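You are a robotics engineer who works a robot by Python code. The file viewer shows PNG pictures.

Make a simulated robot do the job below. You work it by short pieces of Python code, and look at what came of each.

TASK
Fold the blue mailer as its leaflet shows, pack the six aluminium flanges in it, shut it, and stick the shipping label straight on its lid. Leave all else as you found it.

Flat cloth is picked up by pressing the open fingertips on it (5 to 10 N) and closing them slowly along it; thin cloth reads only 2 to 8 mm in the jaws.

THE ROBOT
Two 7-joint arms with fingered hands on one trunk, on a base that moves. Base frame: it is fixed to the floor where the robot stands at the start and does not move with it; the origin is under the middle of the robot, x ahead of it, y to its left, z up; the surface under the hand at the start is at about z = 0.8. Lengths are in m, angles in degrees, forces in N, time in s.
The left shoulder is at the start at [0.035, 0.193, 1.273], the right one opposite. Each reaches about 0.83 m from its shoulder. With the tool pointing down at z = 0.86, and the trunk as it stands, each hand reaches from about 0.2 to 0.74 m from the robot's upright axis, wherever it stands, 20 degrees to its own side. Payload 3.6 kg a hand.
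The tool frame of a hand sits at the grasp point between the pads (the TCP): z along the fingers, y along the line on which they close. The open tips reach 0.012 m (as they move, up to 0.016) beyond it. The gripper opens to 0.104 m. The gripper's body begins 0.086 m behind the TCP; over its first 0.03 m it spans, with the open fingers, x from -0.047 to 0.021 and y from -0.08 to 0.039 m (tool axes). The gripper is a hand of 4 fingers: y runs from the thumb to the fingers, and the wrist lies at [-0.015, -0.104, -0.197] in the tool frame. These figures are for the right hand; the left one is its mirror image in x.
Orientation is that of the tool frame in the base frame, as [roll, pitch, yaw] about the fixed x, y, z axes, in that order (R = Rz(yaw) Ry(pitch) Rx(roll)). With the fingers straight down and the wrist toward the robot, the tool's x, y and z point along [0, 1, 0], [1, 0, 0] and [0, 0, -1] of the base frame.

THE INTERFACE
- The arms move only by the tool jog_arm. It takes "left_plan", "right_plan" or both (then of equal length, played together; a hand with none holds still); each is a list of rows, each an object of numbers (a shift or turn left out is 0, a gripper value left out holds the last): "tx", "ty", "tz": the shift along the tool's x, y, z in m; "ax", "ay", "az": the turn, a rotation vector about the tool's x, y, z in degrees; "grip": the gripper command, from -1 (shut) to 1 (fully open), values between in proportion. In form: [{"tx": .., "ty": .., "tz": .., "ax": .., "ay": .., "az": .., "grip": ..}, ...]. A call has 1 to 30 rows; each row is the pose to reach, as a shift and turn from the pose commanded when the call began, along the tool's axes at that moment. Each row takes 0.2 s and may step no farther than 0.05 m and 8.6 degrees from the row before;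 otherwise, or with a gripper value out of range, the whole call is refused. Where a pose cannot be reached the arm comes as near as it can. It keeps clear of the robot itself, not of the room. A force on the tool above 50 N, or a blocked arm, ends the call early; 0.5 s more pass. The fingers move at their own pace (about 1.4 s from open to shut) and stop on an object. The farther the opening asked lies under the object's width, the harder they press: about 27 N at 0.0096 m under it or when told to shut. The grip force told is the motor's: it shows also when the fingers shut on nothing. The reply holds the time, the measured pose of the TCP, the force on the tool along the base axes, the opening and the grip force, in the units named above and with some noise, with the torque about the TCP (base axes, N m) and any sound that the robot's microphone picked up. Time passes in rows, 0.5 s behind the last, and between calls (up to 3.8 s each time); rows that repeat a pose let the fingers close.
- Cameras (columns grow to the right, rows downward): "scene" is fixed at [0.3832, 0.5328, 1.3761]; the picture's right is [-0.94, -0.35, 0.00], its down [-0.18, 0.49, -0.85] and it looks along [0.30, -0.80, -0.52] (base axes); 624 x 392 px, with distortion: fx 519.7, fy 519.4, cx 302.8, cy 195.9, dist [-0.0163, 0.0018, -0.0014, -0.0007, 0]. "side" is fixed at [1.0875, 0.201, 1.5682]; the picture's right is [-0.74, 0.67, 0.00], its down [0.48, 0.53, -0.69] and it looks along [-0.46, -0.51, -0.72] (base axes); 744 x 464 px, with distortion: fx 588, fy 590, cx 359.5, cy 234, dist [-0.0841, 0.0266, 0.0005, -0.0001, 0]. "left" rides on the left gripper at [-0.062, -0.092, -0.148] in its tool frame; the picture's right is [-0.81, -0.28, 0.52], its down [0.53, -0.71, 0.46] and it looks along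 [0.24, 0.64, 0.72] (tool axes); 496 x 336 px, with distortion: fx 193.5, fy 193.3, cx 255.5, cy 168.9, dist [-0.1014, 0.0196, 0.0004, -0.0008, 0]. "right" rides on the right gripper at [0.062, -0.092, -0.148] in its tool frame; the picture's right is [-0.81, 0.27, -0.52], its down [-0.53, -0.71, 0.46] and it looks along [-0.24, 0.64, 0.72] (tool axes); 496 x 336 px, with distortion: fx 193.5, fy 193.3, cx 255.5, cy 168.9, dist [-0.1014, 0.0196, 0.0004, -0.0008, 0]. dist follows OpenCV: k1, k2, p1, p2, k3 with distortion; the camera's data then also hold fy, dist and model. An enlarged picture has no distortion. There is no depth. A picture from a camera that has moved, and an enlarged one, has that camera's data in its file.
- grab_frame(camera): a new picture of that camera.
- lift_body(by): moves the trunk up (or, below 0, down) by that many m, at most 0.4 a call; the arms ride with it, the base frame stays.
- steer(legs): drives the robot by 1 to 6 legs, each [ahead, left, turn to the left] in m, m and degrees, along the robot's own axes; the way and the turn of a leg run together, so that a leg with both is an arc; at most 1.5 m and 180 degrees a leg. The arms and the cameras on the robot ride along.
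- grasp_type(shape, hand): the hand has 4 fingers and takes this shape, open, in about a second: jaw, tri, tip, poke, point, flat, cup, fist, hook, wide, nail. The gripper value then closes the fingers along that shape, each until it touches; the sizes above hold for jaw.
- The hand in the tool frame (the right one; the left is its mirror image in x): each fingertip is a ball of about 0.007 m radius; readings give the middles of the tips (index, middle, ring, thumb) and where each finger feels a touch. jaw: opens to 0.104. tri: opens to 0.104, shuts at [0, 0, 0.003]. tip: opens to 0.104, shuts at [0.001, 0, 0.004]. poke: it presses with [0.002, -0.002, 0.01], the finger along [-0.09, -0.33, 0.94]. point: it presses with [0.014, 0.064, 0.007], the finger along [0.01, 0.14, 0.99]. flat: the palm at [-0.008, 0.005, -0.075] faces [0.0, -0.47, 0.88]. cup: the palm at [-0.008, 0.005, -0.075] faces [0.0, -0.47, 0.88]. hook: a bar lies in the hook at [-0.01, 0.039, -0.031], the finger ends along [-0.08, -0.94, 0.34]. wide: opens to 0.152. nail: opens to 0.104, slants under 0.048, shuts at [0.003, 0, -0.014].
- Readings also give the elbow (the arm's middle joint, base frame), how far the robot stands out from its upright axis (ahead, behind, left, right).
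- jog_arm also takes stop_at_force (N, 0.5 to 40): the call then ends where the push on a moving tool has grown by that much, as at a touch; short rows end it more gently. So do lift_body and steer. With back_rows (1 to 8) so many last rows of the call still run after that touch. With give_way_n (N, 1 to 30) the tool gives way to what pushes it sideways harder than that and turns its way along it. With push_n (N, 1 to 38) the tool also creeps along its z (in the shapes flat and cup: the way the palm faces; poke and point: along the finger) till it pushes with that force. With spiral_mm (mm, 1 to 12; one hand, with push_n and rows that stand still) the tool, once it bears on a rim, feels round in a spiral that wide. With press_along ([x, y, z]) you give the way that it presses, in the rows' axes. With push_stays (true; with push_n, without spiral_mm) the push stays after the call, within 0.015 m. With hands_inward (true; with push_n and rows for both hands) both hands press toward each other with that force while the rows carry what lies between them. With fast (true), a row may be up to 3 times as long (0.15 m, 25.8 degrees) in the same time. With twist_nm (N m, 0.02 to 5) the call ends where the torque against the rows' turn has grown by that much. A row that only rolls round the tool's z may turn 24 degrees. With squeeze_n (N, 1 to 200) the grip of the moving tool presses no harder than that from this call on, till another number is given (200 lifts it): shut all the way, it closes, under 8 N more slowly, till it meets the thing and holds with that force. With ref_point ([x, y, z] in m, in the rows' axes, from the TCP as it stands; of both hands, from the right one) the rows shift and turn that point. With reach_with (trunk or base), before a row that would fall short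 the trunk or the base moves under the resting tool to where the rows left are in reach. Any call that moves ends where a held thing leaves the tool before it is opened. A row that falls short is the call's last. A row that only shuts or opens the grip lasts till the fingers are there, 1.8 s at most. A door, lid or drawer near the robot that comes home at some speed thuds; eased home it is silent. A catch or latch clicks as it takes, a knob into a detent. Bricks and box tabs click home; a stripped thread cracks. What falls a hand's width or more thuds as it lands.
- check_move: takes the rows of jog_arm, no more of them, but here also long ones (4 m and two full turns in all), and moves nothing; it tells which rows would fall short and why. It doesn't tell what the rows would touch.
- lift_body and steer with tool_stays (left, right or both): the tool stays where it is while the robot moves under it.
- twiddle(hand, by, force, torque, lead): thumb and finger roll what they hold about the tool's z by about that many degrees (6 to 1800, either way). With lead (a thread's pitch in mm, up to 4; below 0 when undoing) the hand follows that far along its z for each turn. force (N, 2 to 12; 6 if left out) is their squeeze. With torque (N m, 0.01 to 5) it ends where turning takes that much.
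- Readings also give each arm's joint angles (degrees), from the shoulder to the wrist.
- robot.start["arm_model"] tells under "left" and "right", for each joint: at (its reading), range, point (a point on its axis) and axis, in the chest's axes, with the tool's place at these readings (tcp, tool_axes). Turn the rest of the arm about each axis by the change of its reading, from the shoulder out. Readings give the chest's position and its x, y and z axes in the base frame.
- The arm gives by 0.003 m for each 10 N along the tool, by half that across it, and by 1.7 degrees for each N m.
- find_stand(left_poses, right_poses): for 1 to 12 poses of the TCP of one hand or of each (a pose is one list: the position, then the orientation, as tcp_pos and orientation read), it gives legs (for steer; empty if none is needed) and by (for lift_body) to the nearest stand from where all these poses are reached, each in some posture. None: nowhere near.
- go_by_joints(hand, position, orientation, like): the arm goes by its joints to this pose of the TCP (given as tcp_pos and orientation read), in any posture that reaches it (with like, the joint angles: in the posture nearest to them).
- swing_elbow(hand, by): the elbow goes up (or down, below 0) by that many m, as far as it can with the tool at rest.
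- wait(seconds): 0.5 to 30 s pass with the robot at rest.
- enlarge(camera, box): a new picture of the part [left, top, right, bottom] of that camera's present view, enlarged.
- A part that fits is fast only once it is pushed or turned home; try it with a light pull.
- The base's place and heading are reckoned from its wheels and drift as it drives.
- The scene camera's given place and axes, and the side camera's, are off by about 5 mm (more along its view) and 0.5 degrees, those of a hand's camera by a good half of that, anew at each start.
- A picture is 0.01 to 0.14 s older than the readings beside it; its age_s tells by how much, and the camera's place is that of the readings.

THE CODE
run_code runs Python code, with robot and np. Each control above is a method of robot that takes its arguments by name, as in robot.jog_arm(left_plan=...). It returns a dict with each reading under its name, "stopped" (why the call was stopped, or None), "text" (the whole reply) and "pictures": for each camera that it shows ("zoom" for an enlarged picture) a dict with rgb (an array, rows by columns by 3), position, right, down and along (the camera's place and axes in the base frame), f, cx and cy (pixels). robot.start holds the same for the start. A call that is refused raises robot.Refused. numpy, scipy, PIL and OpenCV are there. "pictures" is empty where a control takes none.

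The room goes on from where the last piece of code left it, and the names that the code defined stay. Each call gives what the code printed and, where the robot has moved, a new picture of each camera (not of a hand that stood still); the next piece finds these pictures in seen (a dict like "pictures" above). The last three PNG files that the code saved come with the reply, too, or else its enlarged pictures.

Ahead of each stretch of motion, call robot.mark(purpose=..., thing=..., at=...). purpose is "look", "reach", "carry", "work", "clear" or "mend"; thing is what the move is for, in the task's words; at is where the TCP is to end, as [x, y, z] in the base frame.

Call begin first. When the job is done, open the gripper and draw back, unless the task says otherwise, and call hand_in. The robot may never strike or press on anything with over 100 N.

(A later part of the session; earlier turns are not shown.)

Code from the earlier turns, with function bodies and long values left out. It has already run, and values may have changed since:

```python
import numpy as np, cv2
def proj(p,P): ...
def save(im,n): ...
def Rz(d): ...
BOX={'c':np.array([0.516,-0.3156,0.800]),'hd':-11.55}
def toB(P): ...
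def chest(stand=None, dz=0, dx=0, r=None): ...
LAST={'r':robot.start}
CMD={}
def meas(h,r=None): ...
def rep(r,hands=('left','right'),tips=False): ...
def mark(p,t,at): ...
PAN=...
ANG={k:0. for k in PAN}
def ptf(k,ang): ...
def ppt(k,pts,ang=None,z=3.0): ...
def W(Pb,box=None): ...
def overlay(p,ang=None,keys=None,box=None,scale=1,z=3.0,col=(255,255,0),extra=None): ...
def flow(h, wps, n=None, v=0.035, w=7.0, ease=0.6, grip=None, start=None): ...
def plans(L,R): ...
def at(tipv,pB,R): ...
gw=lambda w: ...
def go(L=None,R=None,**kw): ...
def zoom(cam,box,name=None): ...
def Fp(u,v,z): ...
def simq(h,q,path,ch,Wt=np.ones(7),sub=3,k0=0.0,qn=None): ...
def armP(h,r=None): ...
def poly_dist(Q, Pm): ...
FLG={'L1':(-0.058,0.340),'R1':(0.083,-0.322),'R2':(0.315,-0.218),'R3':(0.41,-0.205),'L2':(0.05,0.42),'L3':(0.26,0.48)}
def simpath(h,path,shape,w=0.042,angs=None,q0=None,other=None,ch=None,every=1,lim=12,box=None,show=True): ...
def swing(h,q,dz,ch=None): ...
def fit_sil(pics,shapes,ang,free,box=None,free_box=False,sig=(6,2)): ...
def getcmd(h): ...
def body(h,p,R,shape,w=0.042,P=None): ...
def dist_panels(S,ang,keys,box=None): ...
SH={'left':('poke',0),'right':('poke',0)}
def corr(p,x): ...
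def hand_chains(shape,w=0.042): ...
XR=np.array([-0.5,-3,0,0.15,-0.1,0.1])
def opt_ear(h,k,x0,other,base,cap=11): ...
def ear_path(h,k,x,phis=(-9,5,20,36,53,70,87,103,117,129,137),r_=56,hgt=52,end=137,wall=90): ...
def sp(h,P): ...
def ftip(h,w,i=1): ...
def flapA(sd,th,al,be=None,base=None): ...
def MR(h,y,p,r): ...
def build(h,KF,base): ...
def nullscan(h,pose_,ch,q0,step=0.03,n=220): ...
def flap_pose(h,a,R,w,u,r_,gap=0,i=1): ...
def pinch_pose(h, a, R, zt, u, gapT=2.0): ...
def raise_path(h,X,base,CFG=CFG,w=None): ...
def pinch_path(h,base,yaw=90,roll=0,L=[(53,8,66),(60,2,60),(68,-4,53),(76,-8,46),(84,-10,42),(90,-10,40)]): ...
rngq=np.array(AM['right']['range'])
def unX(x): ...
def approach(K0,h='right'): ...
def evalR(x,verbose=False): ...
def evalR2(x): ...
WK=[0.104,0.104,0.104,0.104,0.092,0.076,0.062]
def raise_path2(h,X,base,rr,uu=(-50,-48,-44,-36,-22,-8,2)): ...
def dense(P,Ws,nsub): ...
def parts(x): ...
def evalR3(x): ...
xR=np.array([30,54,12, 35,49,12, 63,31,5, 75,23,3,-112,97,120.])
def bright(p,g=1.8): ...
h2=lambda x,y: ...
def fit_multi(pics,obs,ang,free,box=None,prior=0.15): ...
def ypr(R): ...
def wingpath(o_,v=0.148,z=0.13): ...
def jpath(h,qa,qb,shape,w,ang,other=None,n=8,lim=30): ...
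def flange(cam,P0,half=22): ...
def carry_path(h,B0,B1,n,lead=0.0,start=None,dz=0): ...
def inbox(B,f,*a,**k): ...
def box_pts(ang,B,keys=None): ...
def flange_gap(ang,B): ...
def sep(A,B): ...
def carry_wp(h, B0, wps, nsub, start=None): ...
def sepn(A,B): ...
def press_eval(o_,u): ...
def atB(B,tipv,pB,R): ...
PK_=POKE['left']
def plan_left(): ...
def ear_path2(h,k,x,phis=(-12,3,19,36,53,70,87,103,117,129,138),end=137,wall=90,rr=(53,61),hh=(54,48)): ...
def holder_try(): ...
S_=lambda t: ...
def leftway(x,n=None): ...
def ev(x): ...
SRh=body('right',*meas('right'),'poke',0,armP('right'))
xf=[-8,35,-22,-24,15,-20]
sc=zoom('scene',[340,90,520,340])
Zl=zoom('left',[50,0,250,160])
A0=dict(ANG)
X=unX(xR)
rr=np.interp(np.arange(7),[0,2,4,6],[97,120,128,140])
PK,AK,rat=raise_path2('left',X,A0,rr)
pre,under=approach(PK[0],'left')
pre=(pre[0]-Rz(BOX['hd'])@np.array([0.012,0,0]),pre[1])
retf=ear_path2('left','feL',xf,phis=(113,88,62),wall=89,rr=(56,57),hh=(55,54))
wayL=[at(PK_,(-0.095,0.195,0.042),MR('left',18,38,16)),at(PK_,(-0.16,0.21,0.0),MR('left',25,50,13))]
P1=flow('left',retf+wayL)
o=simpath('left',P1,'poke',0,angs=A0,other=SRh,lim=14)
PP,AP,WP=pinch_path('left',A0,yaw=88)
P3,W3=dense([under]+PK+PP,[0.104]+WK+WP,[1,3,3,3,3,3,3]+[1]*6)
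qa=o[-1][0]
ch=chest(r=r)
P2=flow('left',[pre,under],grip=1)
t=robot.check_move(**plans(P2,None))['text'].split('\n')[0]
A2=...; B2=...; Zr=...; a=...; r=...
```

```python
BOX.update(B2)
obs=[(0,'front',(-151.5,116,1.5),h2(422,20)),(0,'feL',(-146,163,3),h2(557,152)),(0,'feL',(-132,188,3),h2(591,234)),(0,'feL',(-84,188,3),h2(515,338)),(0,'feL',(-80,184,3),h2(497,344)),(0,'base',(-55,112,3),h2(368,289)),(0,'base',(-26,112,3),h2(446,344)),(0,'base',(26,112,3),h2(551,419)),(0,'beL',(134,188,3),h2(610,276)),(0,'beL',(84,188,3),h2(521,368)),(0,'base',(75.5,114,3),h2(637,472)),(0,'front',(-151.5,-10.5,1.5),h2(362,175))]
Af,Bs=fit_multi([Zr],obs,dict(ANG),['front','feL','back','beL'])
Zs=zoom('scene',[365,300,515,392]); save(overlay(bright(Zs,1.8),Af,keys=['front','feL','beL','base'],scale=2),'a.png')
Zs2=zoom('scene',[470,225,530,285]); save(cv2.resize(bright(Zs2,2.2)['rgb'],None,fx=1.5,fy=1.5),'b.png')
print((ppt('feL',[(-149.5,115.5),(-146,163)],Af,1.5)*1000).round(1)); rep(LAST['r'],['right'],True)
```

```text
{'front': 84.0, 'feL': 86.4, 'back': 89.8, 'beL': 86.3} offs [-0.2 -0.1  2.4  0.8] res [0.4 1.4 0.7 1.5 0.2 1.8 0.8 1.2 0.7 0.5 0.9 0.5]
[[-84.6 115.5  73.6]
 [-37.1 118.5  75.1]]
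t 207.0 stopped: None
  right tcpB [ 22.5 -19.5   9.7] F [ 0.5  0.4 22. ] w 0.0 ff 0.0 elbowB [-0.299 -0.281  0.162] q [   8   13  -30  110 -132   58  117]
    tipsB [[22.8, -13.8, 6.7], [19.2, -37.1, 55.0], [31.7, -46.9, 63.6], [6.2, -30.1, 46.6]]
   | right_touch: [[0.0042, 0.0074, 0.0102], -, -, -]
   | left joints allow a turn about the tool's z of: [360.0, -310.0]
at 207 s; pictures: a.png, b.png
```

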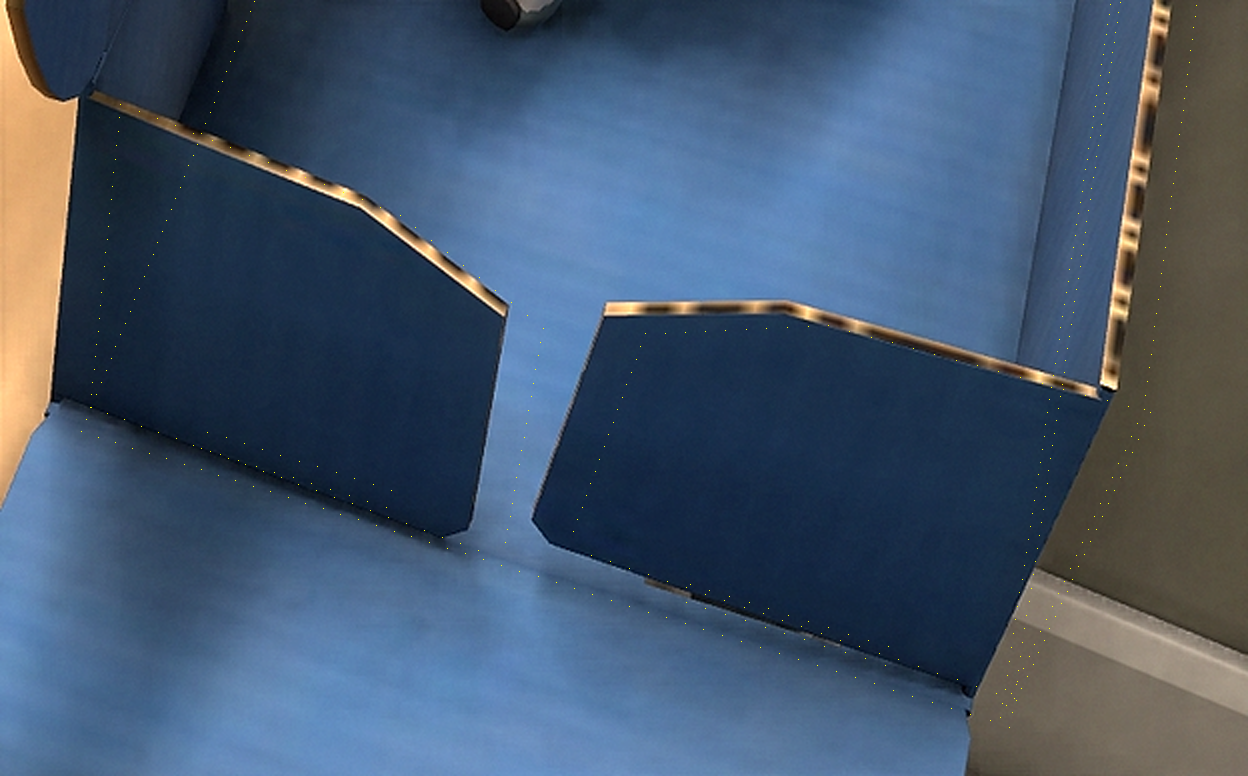

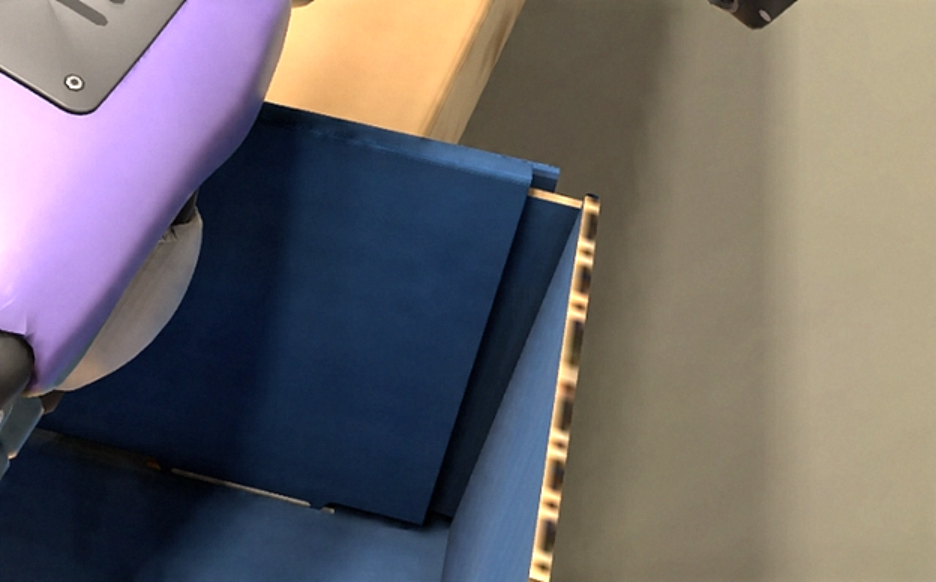

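```python
ANG.update(front=84,feL=87,beL=87,back=89.5); A0=dict(ANG)
PK,AK,rat=raise_path2('left',X,A0,rr); PP,AP,WP=pinch_path('left',A0,yaw=90)
Pa_,_=dense([CMD['left']]+PK[:4],[0.104]*5,[1,3,3,3])
Pb_,Wb=dense([Pa_[-1]]+PK[4:],[0.104]+WK[4:],[3,3,3])
ch=chest(r=LAST['r']); SRh=body('right',*meas('right'),'poke',0,armP('right'))
o=simq('left',LAST['r']['left_joint angles'],Pa_+Pb_+PP,ch); Q=np.array([x[0] for x in o]); mg=np.minimum(Q-rngq[:,0],rngq[:,1]-Q).min(); print(Q[9].round(0),Q[18].round(0),Q[-1].round(0),mg)
print([sepn(body('left',p[0],p[1],'jaw',w,x[1]),SRh) for p,w,x in zip([Pb_[-1]]+PP,[0.062]+WP,o[-7:])])
print([round(dist_panels(SRh[0],a_,['inL']).min()) for a_ in AK[-2:]+AP])
t=robot.check_move(**plans(Pa_+Pb_,None))['text'].split('\n')[0]; print(t)
if 'every row' in t and mg>5:
    mark('work','mailer left side wall',Pa_[-1][0]); r=go(L=Pa_)
    if not r['stopped'] and np.linalg.norm(r['left_contact_force'])<3.5 and 'left_touch' in r:
        mark('work','mailer left inner panel',Pb_[-1][0]); r=go(L=Pb_); SH['left']=('jaw',r['left_grip_width'])
    rep(r,['right'],True)
    a=zoom('side',[400,60,744,400]); A2,B2=fit_sil([a],SH,flapA('L',91,44),['back'],free_box=True); save(overlay(a,A2,box=B2),'a.png')
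    Zr=zoom('right',[150,20,330,180]); save(cv2.resize(bright(Zr,2.2)['rgb'],None,fx=2,fy=2),'b.png')
```

```text
[-44.  23.  29. 113. -49.  61.  75.] [-11.  61.  -8. 128. -90.  46. 119.] [   8.   56.  -26.  128. -120.   66.  140.] 14.183466353368857
[(48, 'middle2', 'index0'), (42, 'ring2', 'middle0'), (36, 'middle0', 'index0'), (35, 'middle0', 'index0'), (36, 'ring0', 'middle0'), (43, 'ring0', 'middle0'), (51, 'ring0', 'middle0')]
[60, 32, 27, 33, 50, 71, 89, 96]
every row is in reach
t 209.5 stopped: None
  left tcpB [-76.4 194.2  86.6] F [-0.1 -0.2  0.1] w 0.1003 ff 0.0 elbowB [-0.421  0.325  0.309] q [-44  23  29 114 -50  61  75]
    tipsB [[-52.8, 156.3, 120.0], [-36.7, 163.7, 120.5], [-25.4, 174.8, 120.9], [-105.8, 227.7, 46.5]]
   | left_touch: [[-0.0101, 0.0616, 0.0079], -, -, -]
   | right_touch: [[0.0036, 0.0079, 0.0109], -, -, -]
   | left joints allow a turn about the tool's z of: [160.0, -90.0]
t 211.8 stopped: None
  left tcpB [-14.   90.7  95.5] F [-5.8 -0.2 22.8] w 0.0541 ff 0.0 elbowB [-0.213  0.43   0.321] q [-10  61  -7 130 -92  48 122]
    tipsB [[-17.4, 52.9, 100.5], [-0.4, 53.3, 99.7], [15.5, 54.5, 104.2], [-22.6, 115.1, 87.5]]
   | left_touch: [[-0.0101, 0.0404, 0.0121], -, -, [-0.0037, -0.027, 0.0113]]
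   | right_touch: [[0.0038, 0.0091, 0.011], -, -, -]
   | left joints allow a turn about the tool's z of: [210.0, -60.0]
t 211.8 stopped: None
  right tcpB [ 22.6 -19.9  11.4] F [ 1.  -0.3 22.4] w 0.0 ff 0.1 elbowB [-0.299 -0.278  0.164] q [   9   13  -30  110 -132   58  117]
    tipsB [[22.2, -14.2, 8.2], [19.0, -37.5, 56.6], [31.4, -47.3, 65.3], [6.0, -30.5, 48.2]]
   | left_touch: [[-0.0101, 0.0404, 0.0121], -, -, [-0.0037, -0.027, 0.0113]]
   | right_touch: [[0.0038, 0.0091, 0.011], -, -, -]
   | left joints allow a turn about the tool's z of: [210.0, -60.0]
sil {'back': 88.9} box [-172.   190.1    0. ] 7.32
at 212 s; pictures: scene, left, side, a.png, b.png
```

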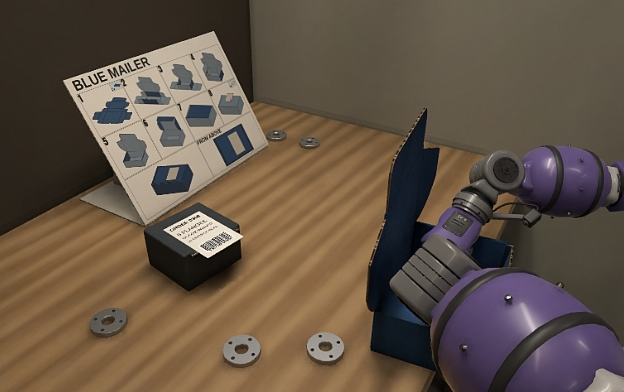

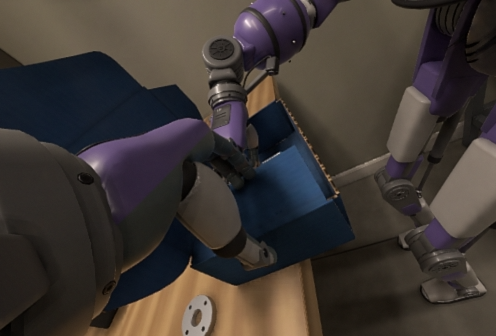

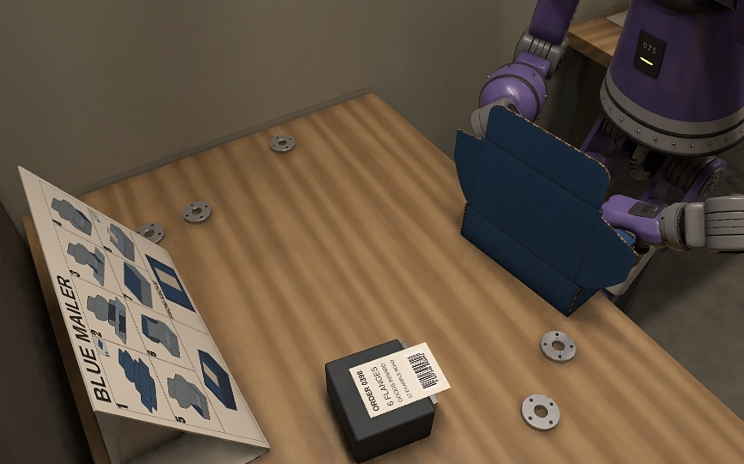

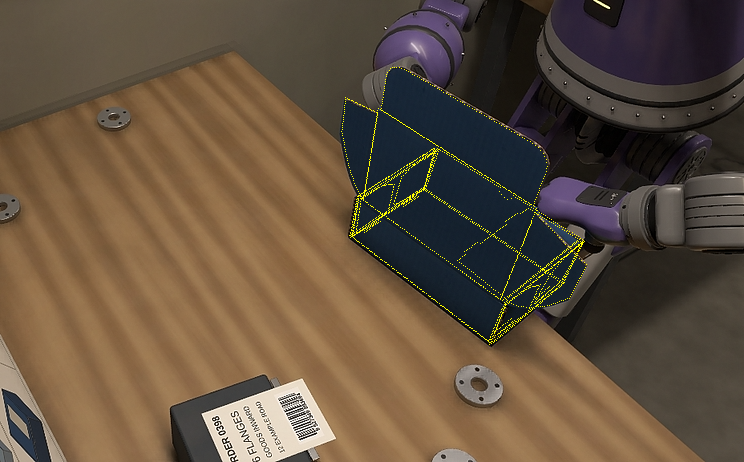

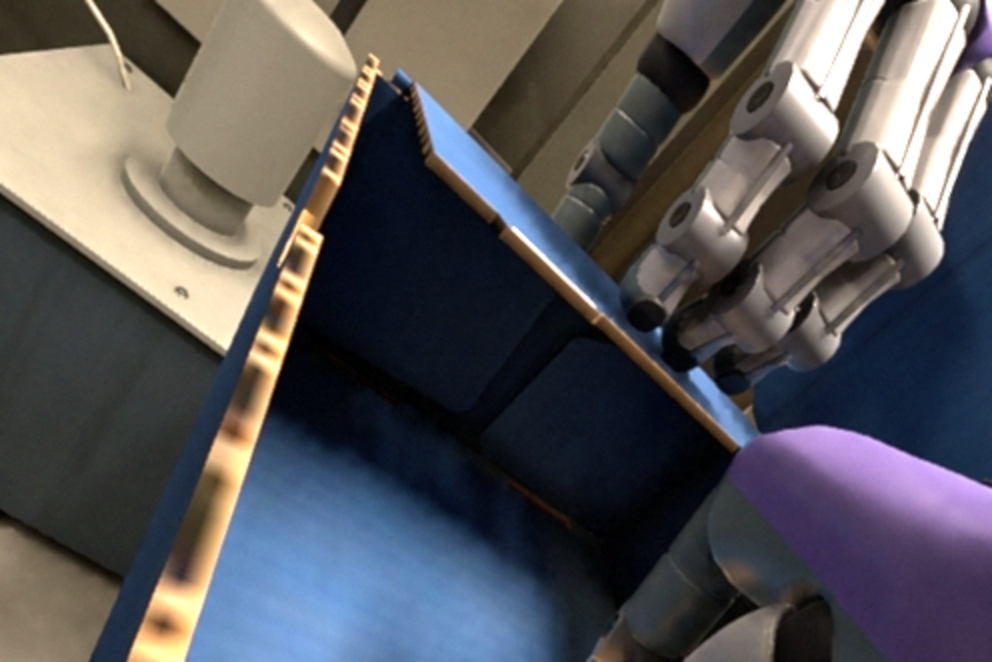

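```python
print(LAST['r']['left_fingertips'],getcmd('left')); CMD['left']=(PK[-1][0],PK[-1][1]); print((toB(CMD['left'][0])*1000).round(1))
pc,Rc=CMD['left']; ev_=Rz(BOX['hd'])@np.array([0,1.,0]); ez=np.array([0,0,1.])
Pm=[(pc+ez*0.009,Rc,gw(0.07)),(pc+ez*0.014+ev_*0.002,Rc,gw(0.07)),(pc+ez*0.013+ev_*0.005,Rc,gw(0.07)),(pc+ez*0.005+ev_*0.006,Rc,gw(0.07)),(pc-ez*0.005+ev_*0.005,Rc,gw(0.07)),(PP[0][0]+ev_*0.005,PP[0][1],gw(0.068))]
mark('mend','mailer left inner panel',Pm[-1][0])
r=go(L=Pm); print(r['left_fingertips']); SH['left']=('jaw',r['left_grip_width'])
Zr=zoom('right',[150,20,330,180]); save(cv2.resize(bright(Zr,2.2)['rgb'],None,fx=2,fy=2),'a.png')
Zl=zoom('left',[220,140,370,290]); save(cv2.resize(bright(Zl,2.2)['rgb'],None,fx=2,fy=2),'b.png')
```

```text
[[-0.006, 0.0377, 0.0035], [0.011, 0.0383, 0.0044], [0.0269, 0.0392, 0.0], [-0.0069, -0.0261, 0.0023]] [  4.0631   4.8875 -10.9146]
[-11.6  93.   87. ]
t 213.9 stopped: None
  left tcpB [-9.  96.5 73.5] F [-1.1 -1.1  2.8] w 0.0671 ff 0.0 elbowB [-0.199  0.422  0.308] q [ -2  60 -14 128 -98  53 123]
    tipsB [[-15.3, 55.4, 74.7], [1.7, 53.4, 75.4], [18.7, 54.6, 79.1], [-8.9, 136.4, 65.0]]
   | left_touch: [-, [0.0091, 0.0431, 0.0121], -, -]
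   | right_touch: [[0.0045, 0.0075, 0.0114], -, -, -]
   | left joints allow a turn about the tool's z of: [230.0, -60.0]
[[-0.0061, 0.0409, 0.0042], [0.0109, 0.0429, 0.0038], [0.0279, 0.0422, 0.0], [0.0, -0.0407, 0.0032]]
at 214 s; pictures: scene, left, side, a.png, b.png
```

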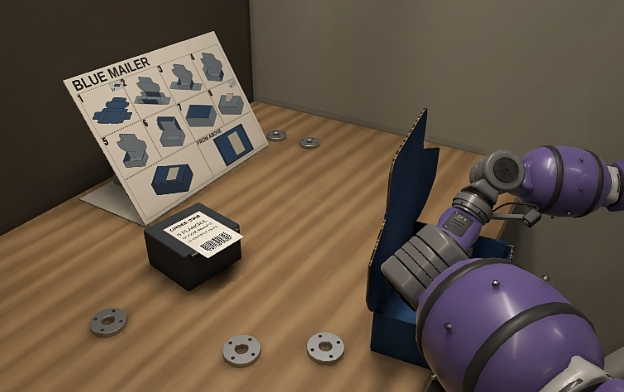

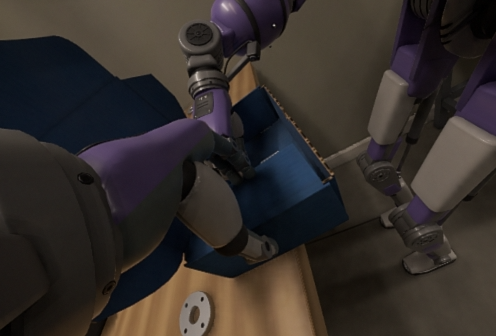

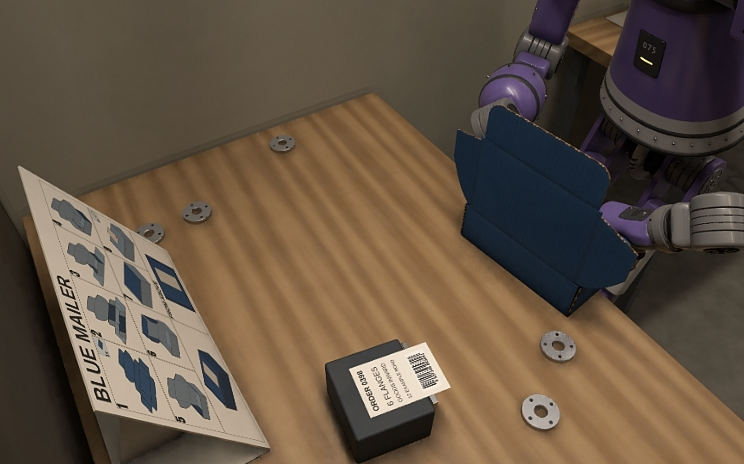

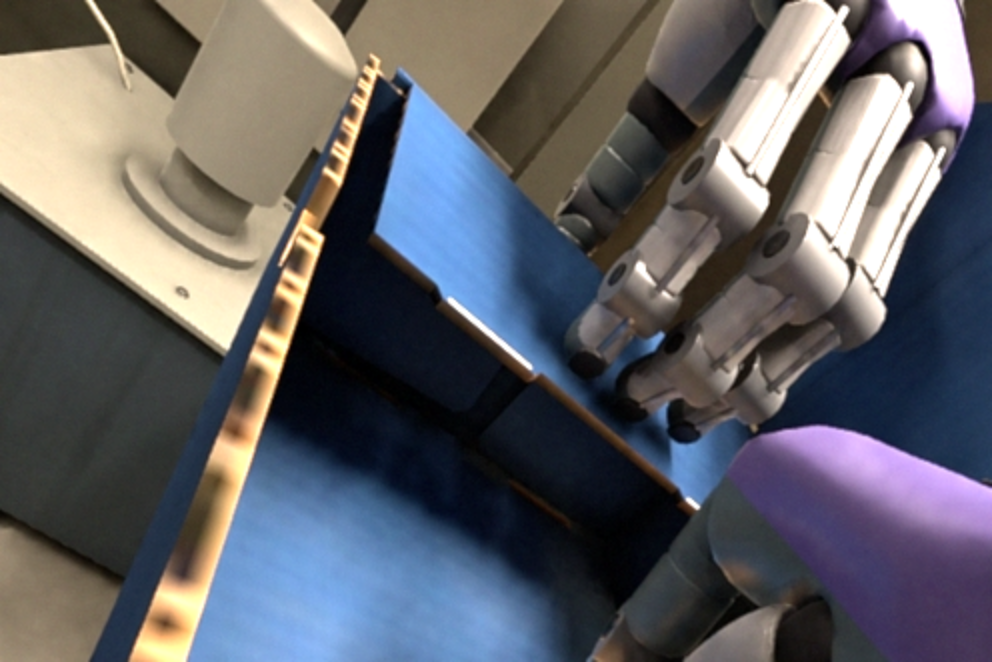

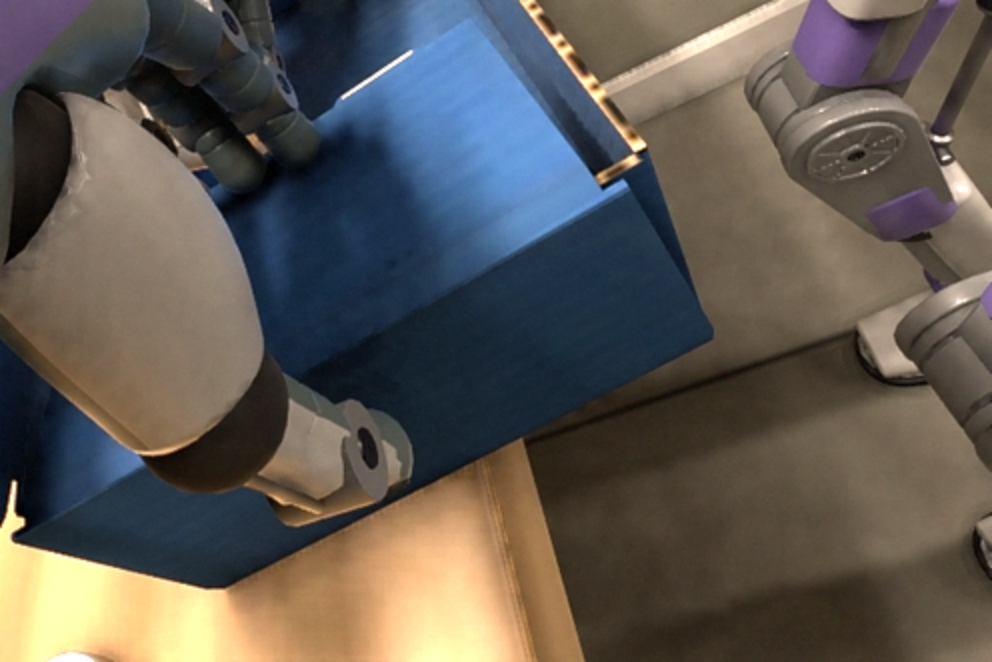

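```python
PP,AP,WP=pinch_path('left',A0,yaw=90,L=[(53,8,66),(60,2,60),(68,-4,53),(76,-8,47),(84,-10,44),(90,-10,43)])
Pc_,Wc=dense([CMD['left']]+PP[1:],[0.068]+WP[1:5]+[0.010],[2,2,2,3,3]); print(np.round(Wc,3)); Pc_+=[(Pc_[-1][0],Pc_[-1][1],gw(0.002))]*2
mark('work','mailer left inner panel',Pc_[-1][0])
r=go(L=Pc_,squeeze_n=18); SH['left']=('jaw',r['left_grip_width']); rep(r,['right'],True)
Zr=zoom('right',[170,60,300,180]); save(cv2.resize(bright(Zr,2.4)['rgb'],None,fx=2,fy=2),'a.png')
Zl=zoom('left',[270,140,370,230]); save(cv2.resize(bright(Zl,2.2)['rgb'],None,fx=2,fy=2),'b.png')
```

```text
[0.062 0.056 0.051 0.047 0.041 0.035 0.031 0.026 0.022 0.018 0.014 0.01 ]
t 217.0 stopped: None
  left tcpB [ -7.4 112.2  46.2] F [ 1.  -3.5 10.4] w 0.0245 ff 17.5 elbowB [-0.177  0.404  0.284] q [   8   55  -25  130 -121   68  140]
    tipsB [[-13.5, 94.4, 40.0], [3.4, 94.4, 39.7], [20.4, 94.9, 43.3], [-8.8, 124.8, 47.3]]
   | left_mean force: [1.09, -4.07, 10.96]
   | left_touch: [[-0.006, 0.015, 0.0048], [0.0124, 0.0157, 0.0095], [0.028, 0.0132, 0.002], [-0.0014, -0.0081, 0.0002]]
   | right_mean force: [0.17, 0.77, 21.0]
   | right_touch: [[0.0043, 0.0077, 0.0111], -, -, -]
   | left joints allow a turn about the tool's z of: [260.0, -40.0]
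t 217.0 stopped: None
  right tcpB [ 24.6 -18.6  12.3] F [ 0.1  0.6 20.3] w 0.0 ff 0.1 elbowB [-0.299 -0.278  0.164] q [   9   13  -30  110 -132   58  117]
    tipsB [[24.2, -12.9, 9.1], [21.2, -36.2, 57.5], [33.7, -46.1, 66.2], [8.2, -29.3, 49.2]]
   | left_mean force: [1.09, -4.07, 10.96]
   | left_touch: [[-0.006, 0.015, 0.0048], [0.0124, 0.0157, 0.0095], [0.028, 0.0132, 0.002], [-0.0014, -0.0081, 0.0002]]
   | right_mean force: [0.17, 0.77, 21.0]
   | right_touch: [[0.0043, 0.0077, 0.0111], -, -, -]
   | left joints allow a turn about the tool's z of: [260.0, -40.0]
at 217 s; pictures: scene, left, side, a.png, b.png
```

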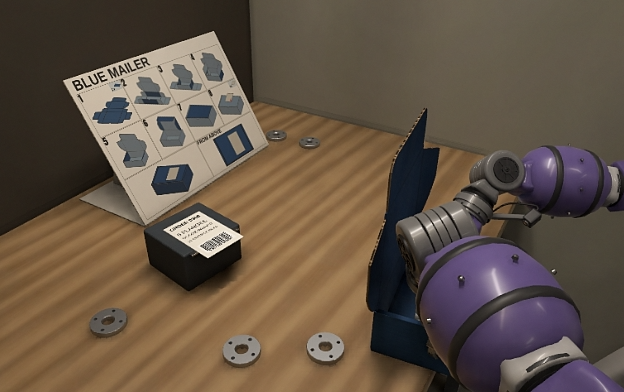

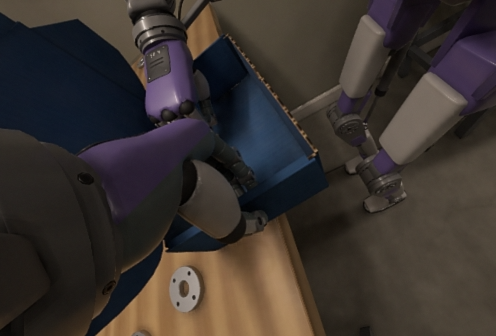

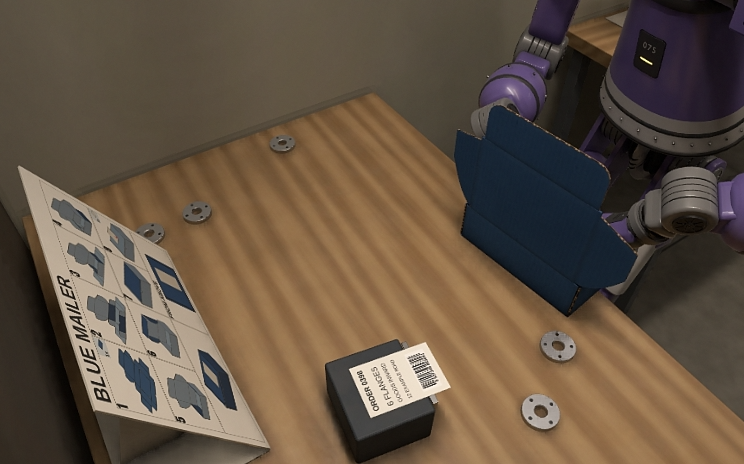

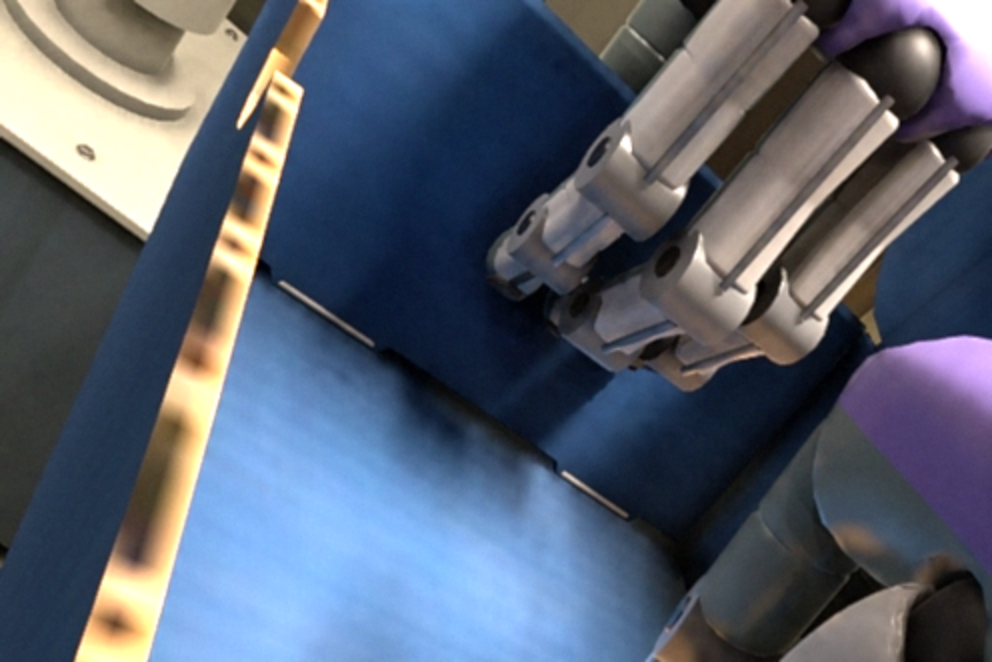

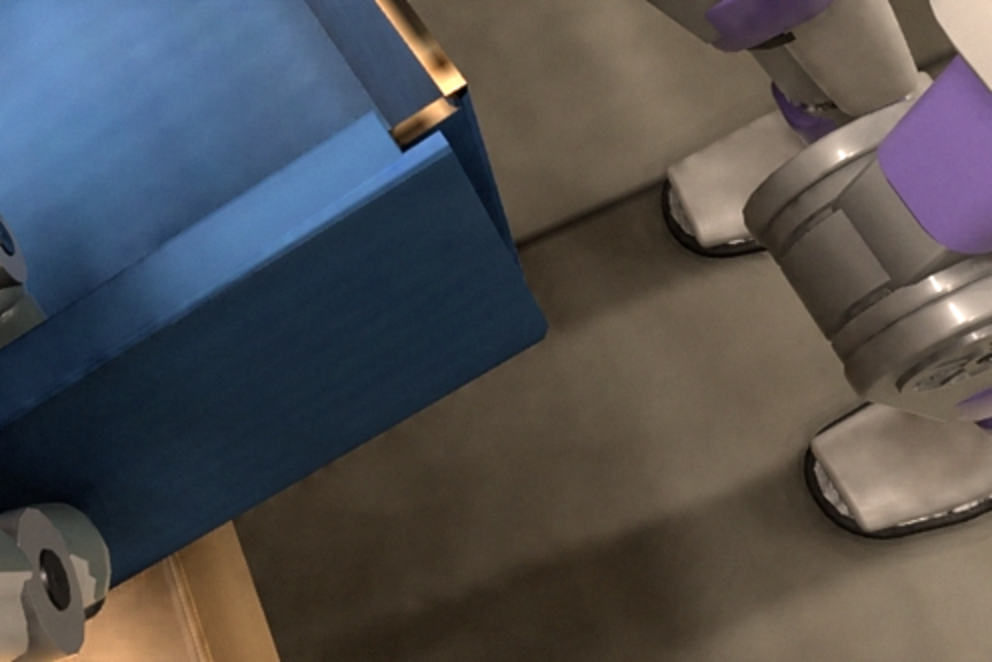

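```python
pc,Rc=CMD['left']; print((toB(pc)*1000).round(1))
Pe_=[(pc+ez*z,Rc,-1) for z in (0.002,0.004,0.005,0.005,0.005,0.005)]
r=go(L=Pe_,squeeze_n=27); SH['left']=('jaw',r['left_grip_width'])
Zr=zoom('right',[185,90,275,170]); save(cv2.resize(bright(Zr,2.6)['rgb'],None,fx=2,fy=2),'a.png')
Zl=zoom('left',[270,140,370,230]); save(cv2.resize(bright(Zl,2.2)['rgb'],None,fx=2,fy=2),'b.png')
```

```text
[ -8.  115.9  42.7]
t 218.7 stopped: None
  left tcpB [ -6.8 116.6  46.1] F [1.2 2.9 1.3] w 0.0122 ff 27.1 elbowB [-0.178  0.403  0.283] q [   8   56  -24  130 -120   68  140]
    tipsB [[-14.2, 106.4, 41.3], [3.8, 105.6, 42.7], [21.0, 104.6, 45.0], [-8.1, 124.2, 47.0]]
   | left_mean force: [1.39, 2.26, 0.37]
   | left_touch: [[-0.0072, 0.006, 0.004], [0.0109, 0.007, 0.0026], [0.0263, 0.0062, 0.0], [-0.0019, -0.0028, 0.0009]]
   | right_mean force: [0.1, 0.22, 21.19]
   | right_touch: [[0.0044, 0.0076, 0.0111], -, -, -]
   | left joints allow a turn about the tool's z of: [260.0, -40.0]
at 219 s; pictures: scene, left, side, a.png, b.png
```

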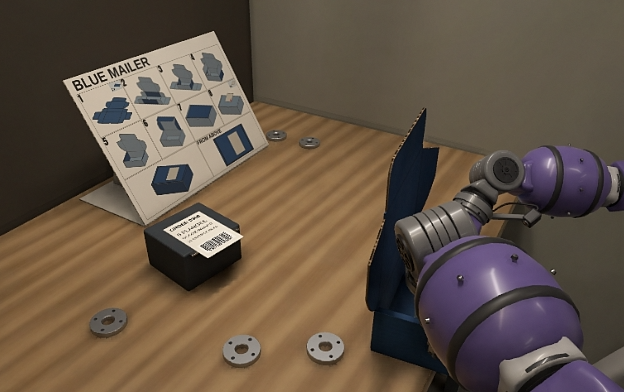

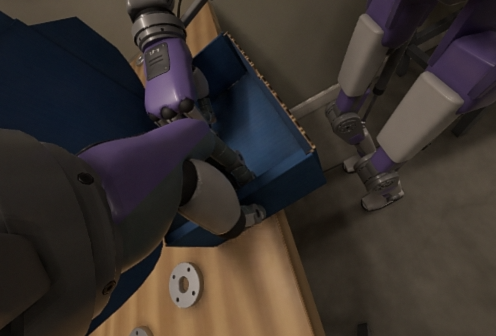

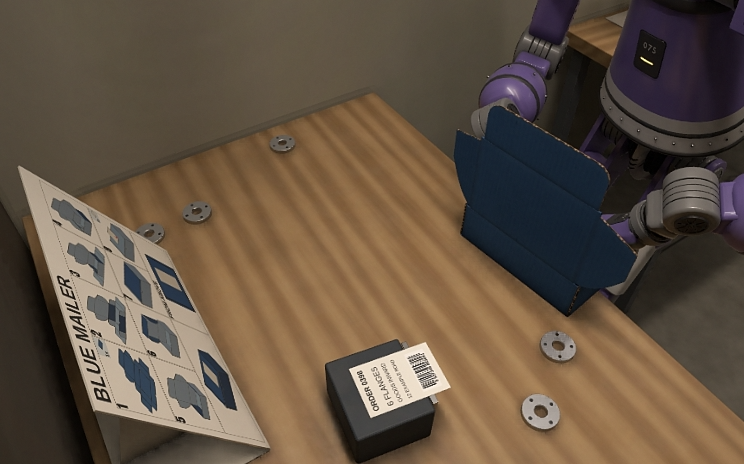

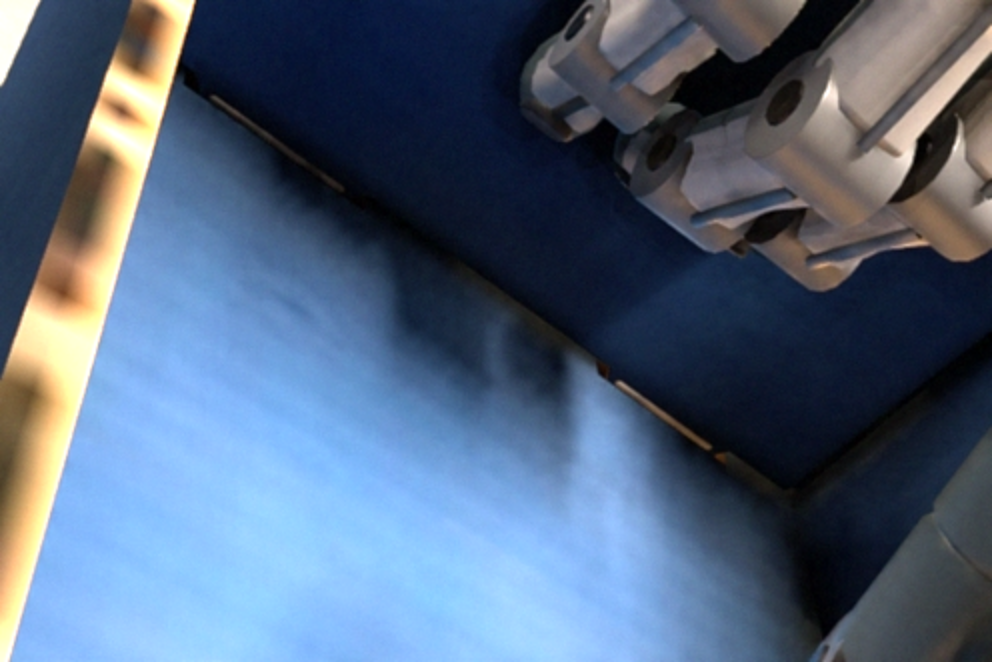

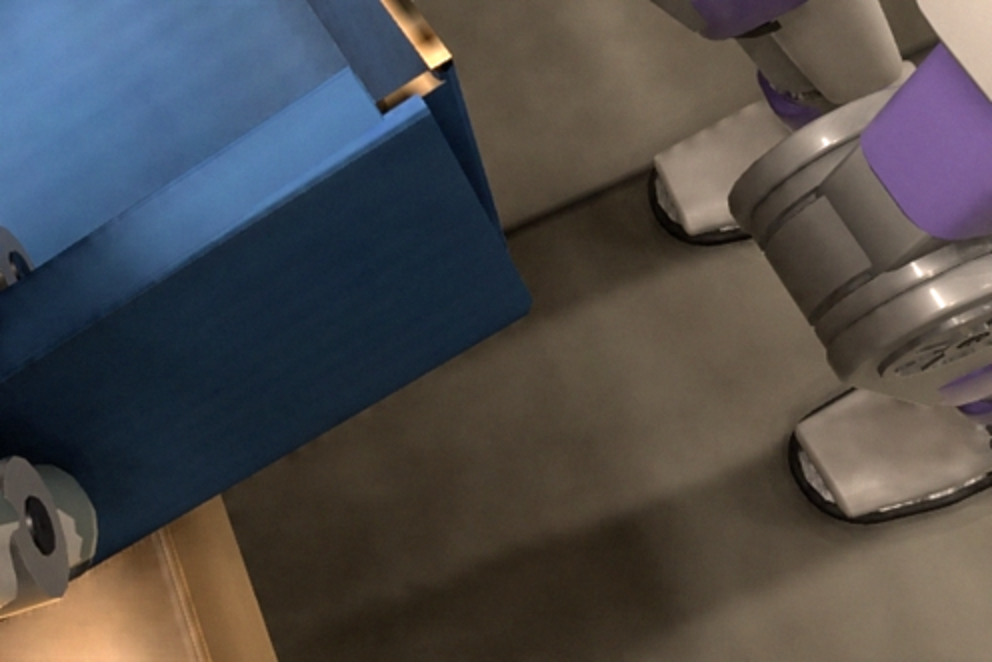

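```python
print(r['text']); print(list(r.keys()))
Zr=zoom('right',[236,130,272,158]); save(cv2.resize(bright(Zr,3.0)['rgb'],None,fx=2,fy=2,interpolation=cv2.INTER_CUBIC),'a.png')
Zr2=zoom('right',[186,98,226,128]); save(cv2.resize(bright(Zr2,4.0)['rgb'],None,fx=2,fy=2,interpolation=cv2.INTER_CUBIC),'b.png')
```

```text
t: 218.7
left_tcp_pos: [0.3846, 0.0162, 0.8461]
left_orientation: [-169.7, -0.1, -2.9]
left_contact_force: [1.3, 2.8, 1.3]
left_mean force: [1.39, 2.26, 0.37]
left_ft_torque: [-0.05, 0.0, 0.0]
left_grip_width: 0.0122
left_finger_force: 27.1
left_shape: jaw
left_fingertips: [[-0.0074, 0.0109, 0.0029], [0.0106, 0.0114, 0.0014], [0.0278, 0.012, -0.001], [-0.0013, -0.0076, 0.0005]]
left_touch: [[-0.0072, 0.006, 0.004], [0.0109, 0.007, 0.0026], [0.0263, 0.0062, 0.0], [-0.0019, -0.0028, 0.0009]]
left_joint angles: [7.6, 55.7, -24.4, 129.8, -120.5, 68.1, 140.4]
left_elbow: [0.2271, 0.3107, 1.0831]
right_tcp_pos: [0.4098, -0.12, 0.8124]
right_orientation: [162.6, 8.7, 159.5]
right_contact_force: [0.4, 0.4, 21.4]
right_mean force: [0.1, 0.22, 21.19]
right_still pressing with: 22
right_ft_torque: [0.24, -0.06, -0.02]
right_grip_width: 0.0
right_finger_force: 0.1
right_shape: poke
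right_fingertips: [[0.0017, 0.003, 0.0038], [-0.0089, -0.0036, -0.0477], [-0.0249, -0.007, -0.0554], [0.0067, -0.0029, -0.0411]]
right_touch: [[0.0044, 0.0076, 0.0111], -, -, -]
right_joint angles: [8.6, 13.4, -29.8, 110.3, -131.7, 58.0, 117.1]
right_elbow: [0.0741, -0.3644, 0.9643]
left joints allow a turn about the tool's z of: [260.0, -40.0]
trunk travel left (down, up): [-0.495, 0.041]
robot x, y, heading: [0.1046, -0.1185, -11.8]
stands out: [0.335, 0.26, 0.522, 0.317]
chest position: [0.1198, -0.1206, 1.2775]
chest axes: [[0.9398, -0.1942, -0.2811], [0.2023, 0.9793, -0.0001], [0.2753, -0.0568, 0.9597]]
['stopped', 'text', 't', 'left_tcp_pos', 'left_orientation', 'left_contact_force', 'left_mean force', 'left_ft_torque', 'left_grip_width', 'left_finger_force', 'left_shape', 'left_fingertips', 'left_touch', 'left_joint angles', 'left_elbow', 'right_tcp_pos', 'right_orientation', 'right_contact_force', 'right_mean force', 'right_still pressing with', 'right_ft_torque', 'right_grip_width', 'right_finger_force', 'right_shape', 'right_fingertips', 'right_touch', 'right_joint angles', 'right_elbow', "left joints allow a turn about the tool's z of", 'trunk travel left (down, up)', 'robot x, y, heading', 'stands out', 'chest position', 'chest axes', 'pictures']
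at 219 s; pictures: a.png, b.png
```

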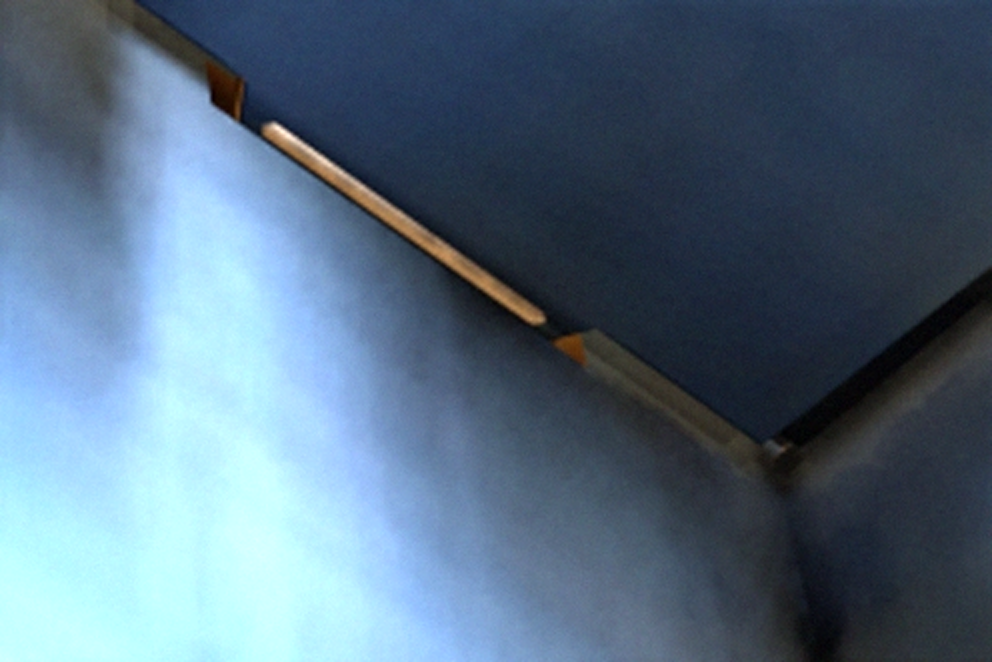

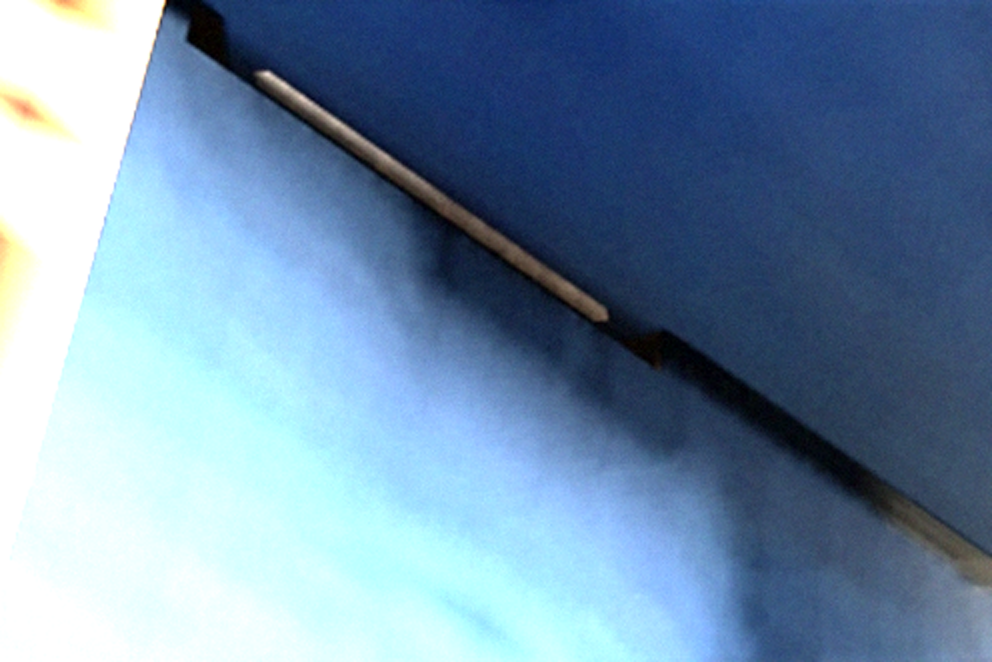

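```python
ANG.update(sideL=90,spL=90,inL=90,feL=90,beL=90,feR=90,beR=90)
ims=[];ZF={}
for n_,(u,v) in FLG.items():
    row=[]
    for cam,half in (('side',24),('scene',20)):
        Z=flange(cam,Fp(u,v,0.008),half); ZF[n_,cam]=Z; im=Z['rgb'].copy()
        for q in proj(Z,np.array([Fp(u+0.0265*np.cos(x),v+0.0265*np.sin(x),0.009) for x in np.linspace(0,2*np.pi,60)])): cv2.circle(im,(int(q[0]),int(q[1])),1,(255,0,0),-1)
        row.append(cv2.resize(im,(496,308))); 
    ims.append(np.hstack(row))
save(np.vstack(ims[:3]),'a.png'); save(np.vstack(ims[3:]),'b.png'); print(list(FLG))
```

```text
Traceback (most recent call last):
  File "code153", line 6, in <module>
    Z=flange(cam,Fp(u,v,0.008),half); ZF[n_,cam]=Z; im=Z['rgb'].copy()
  File "code121", line 8, in flange
    Z=zoom(cam,[uv[0]-half*1.6,uv[1]-half,uv[0]+half*1.6,uv[1]+half]); return Z
  File "code35", line 22, in zoom
    p=dict(_zoom(cam,box,name)); p['cam']=cam
           ~~~~~^^^^^^^^^^^^^^
  File "code2", line 3, in zoom
    r=robot.enlarge(camera=cam,box=[int(b) for b in box]); p=r['pictures']['zoom']
Refused: 513 is not a number from 0 to 464
at 219 s; pictures: 514_zoom.png, 516_zoom.png, 518_zoom.png
```

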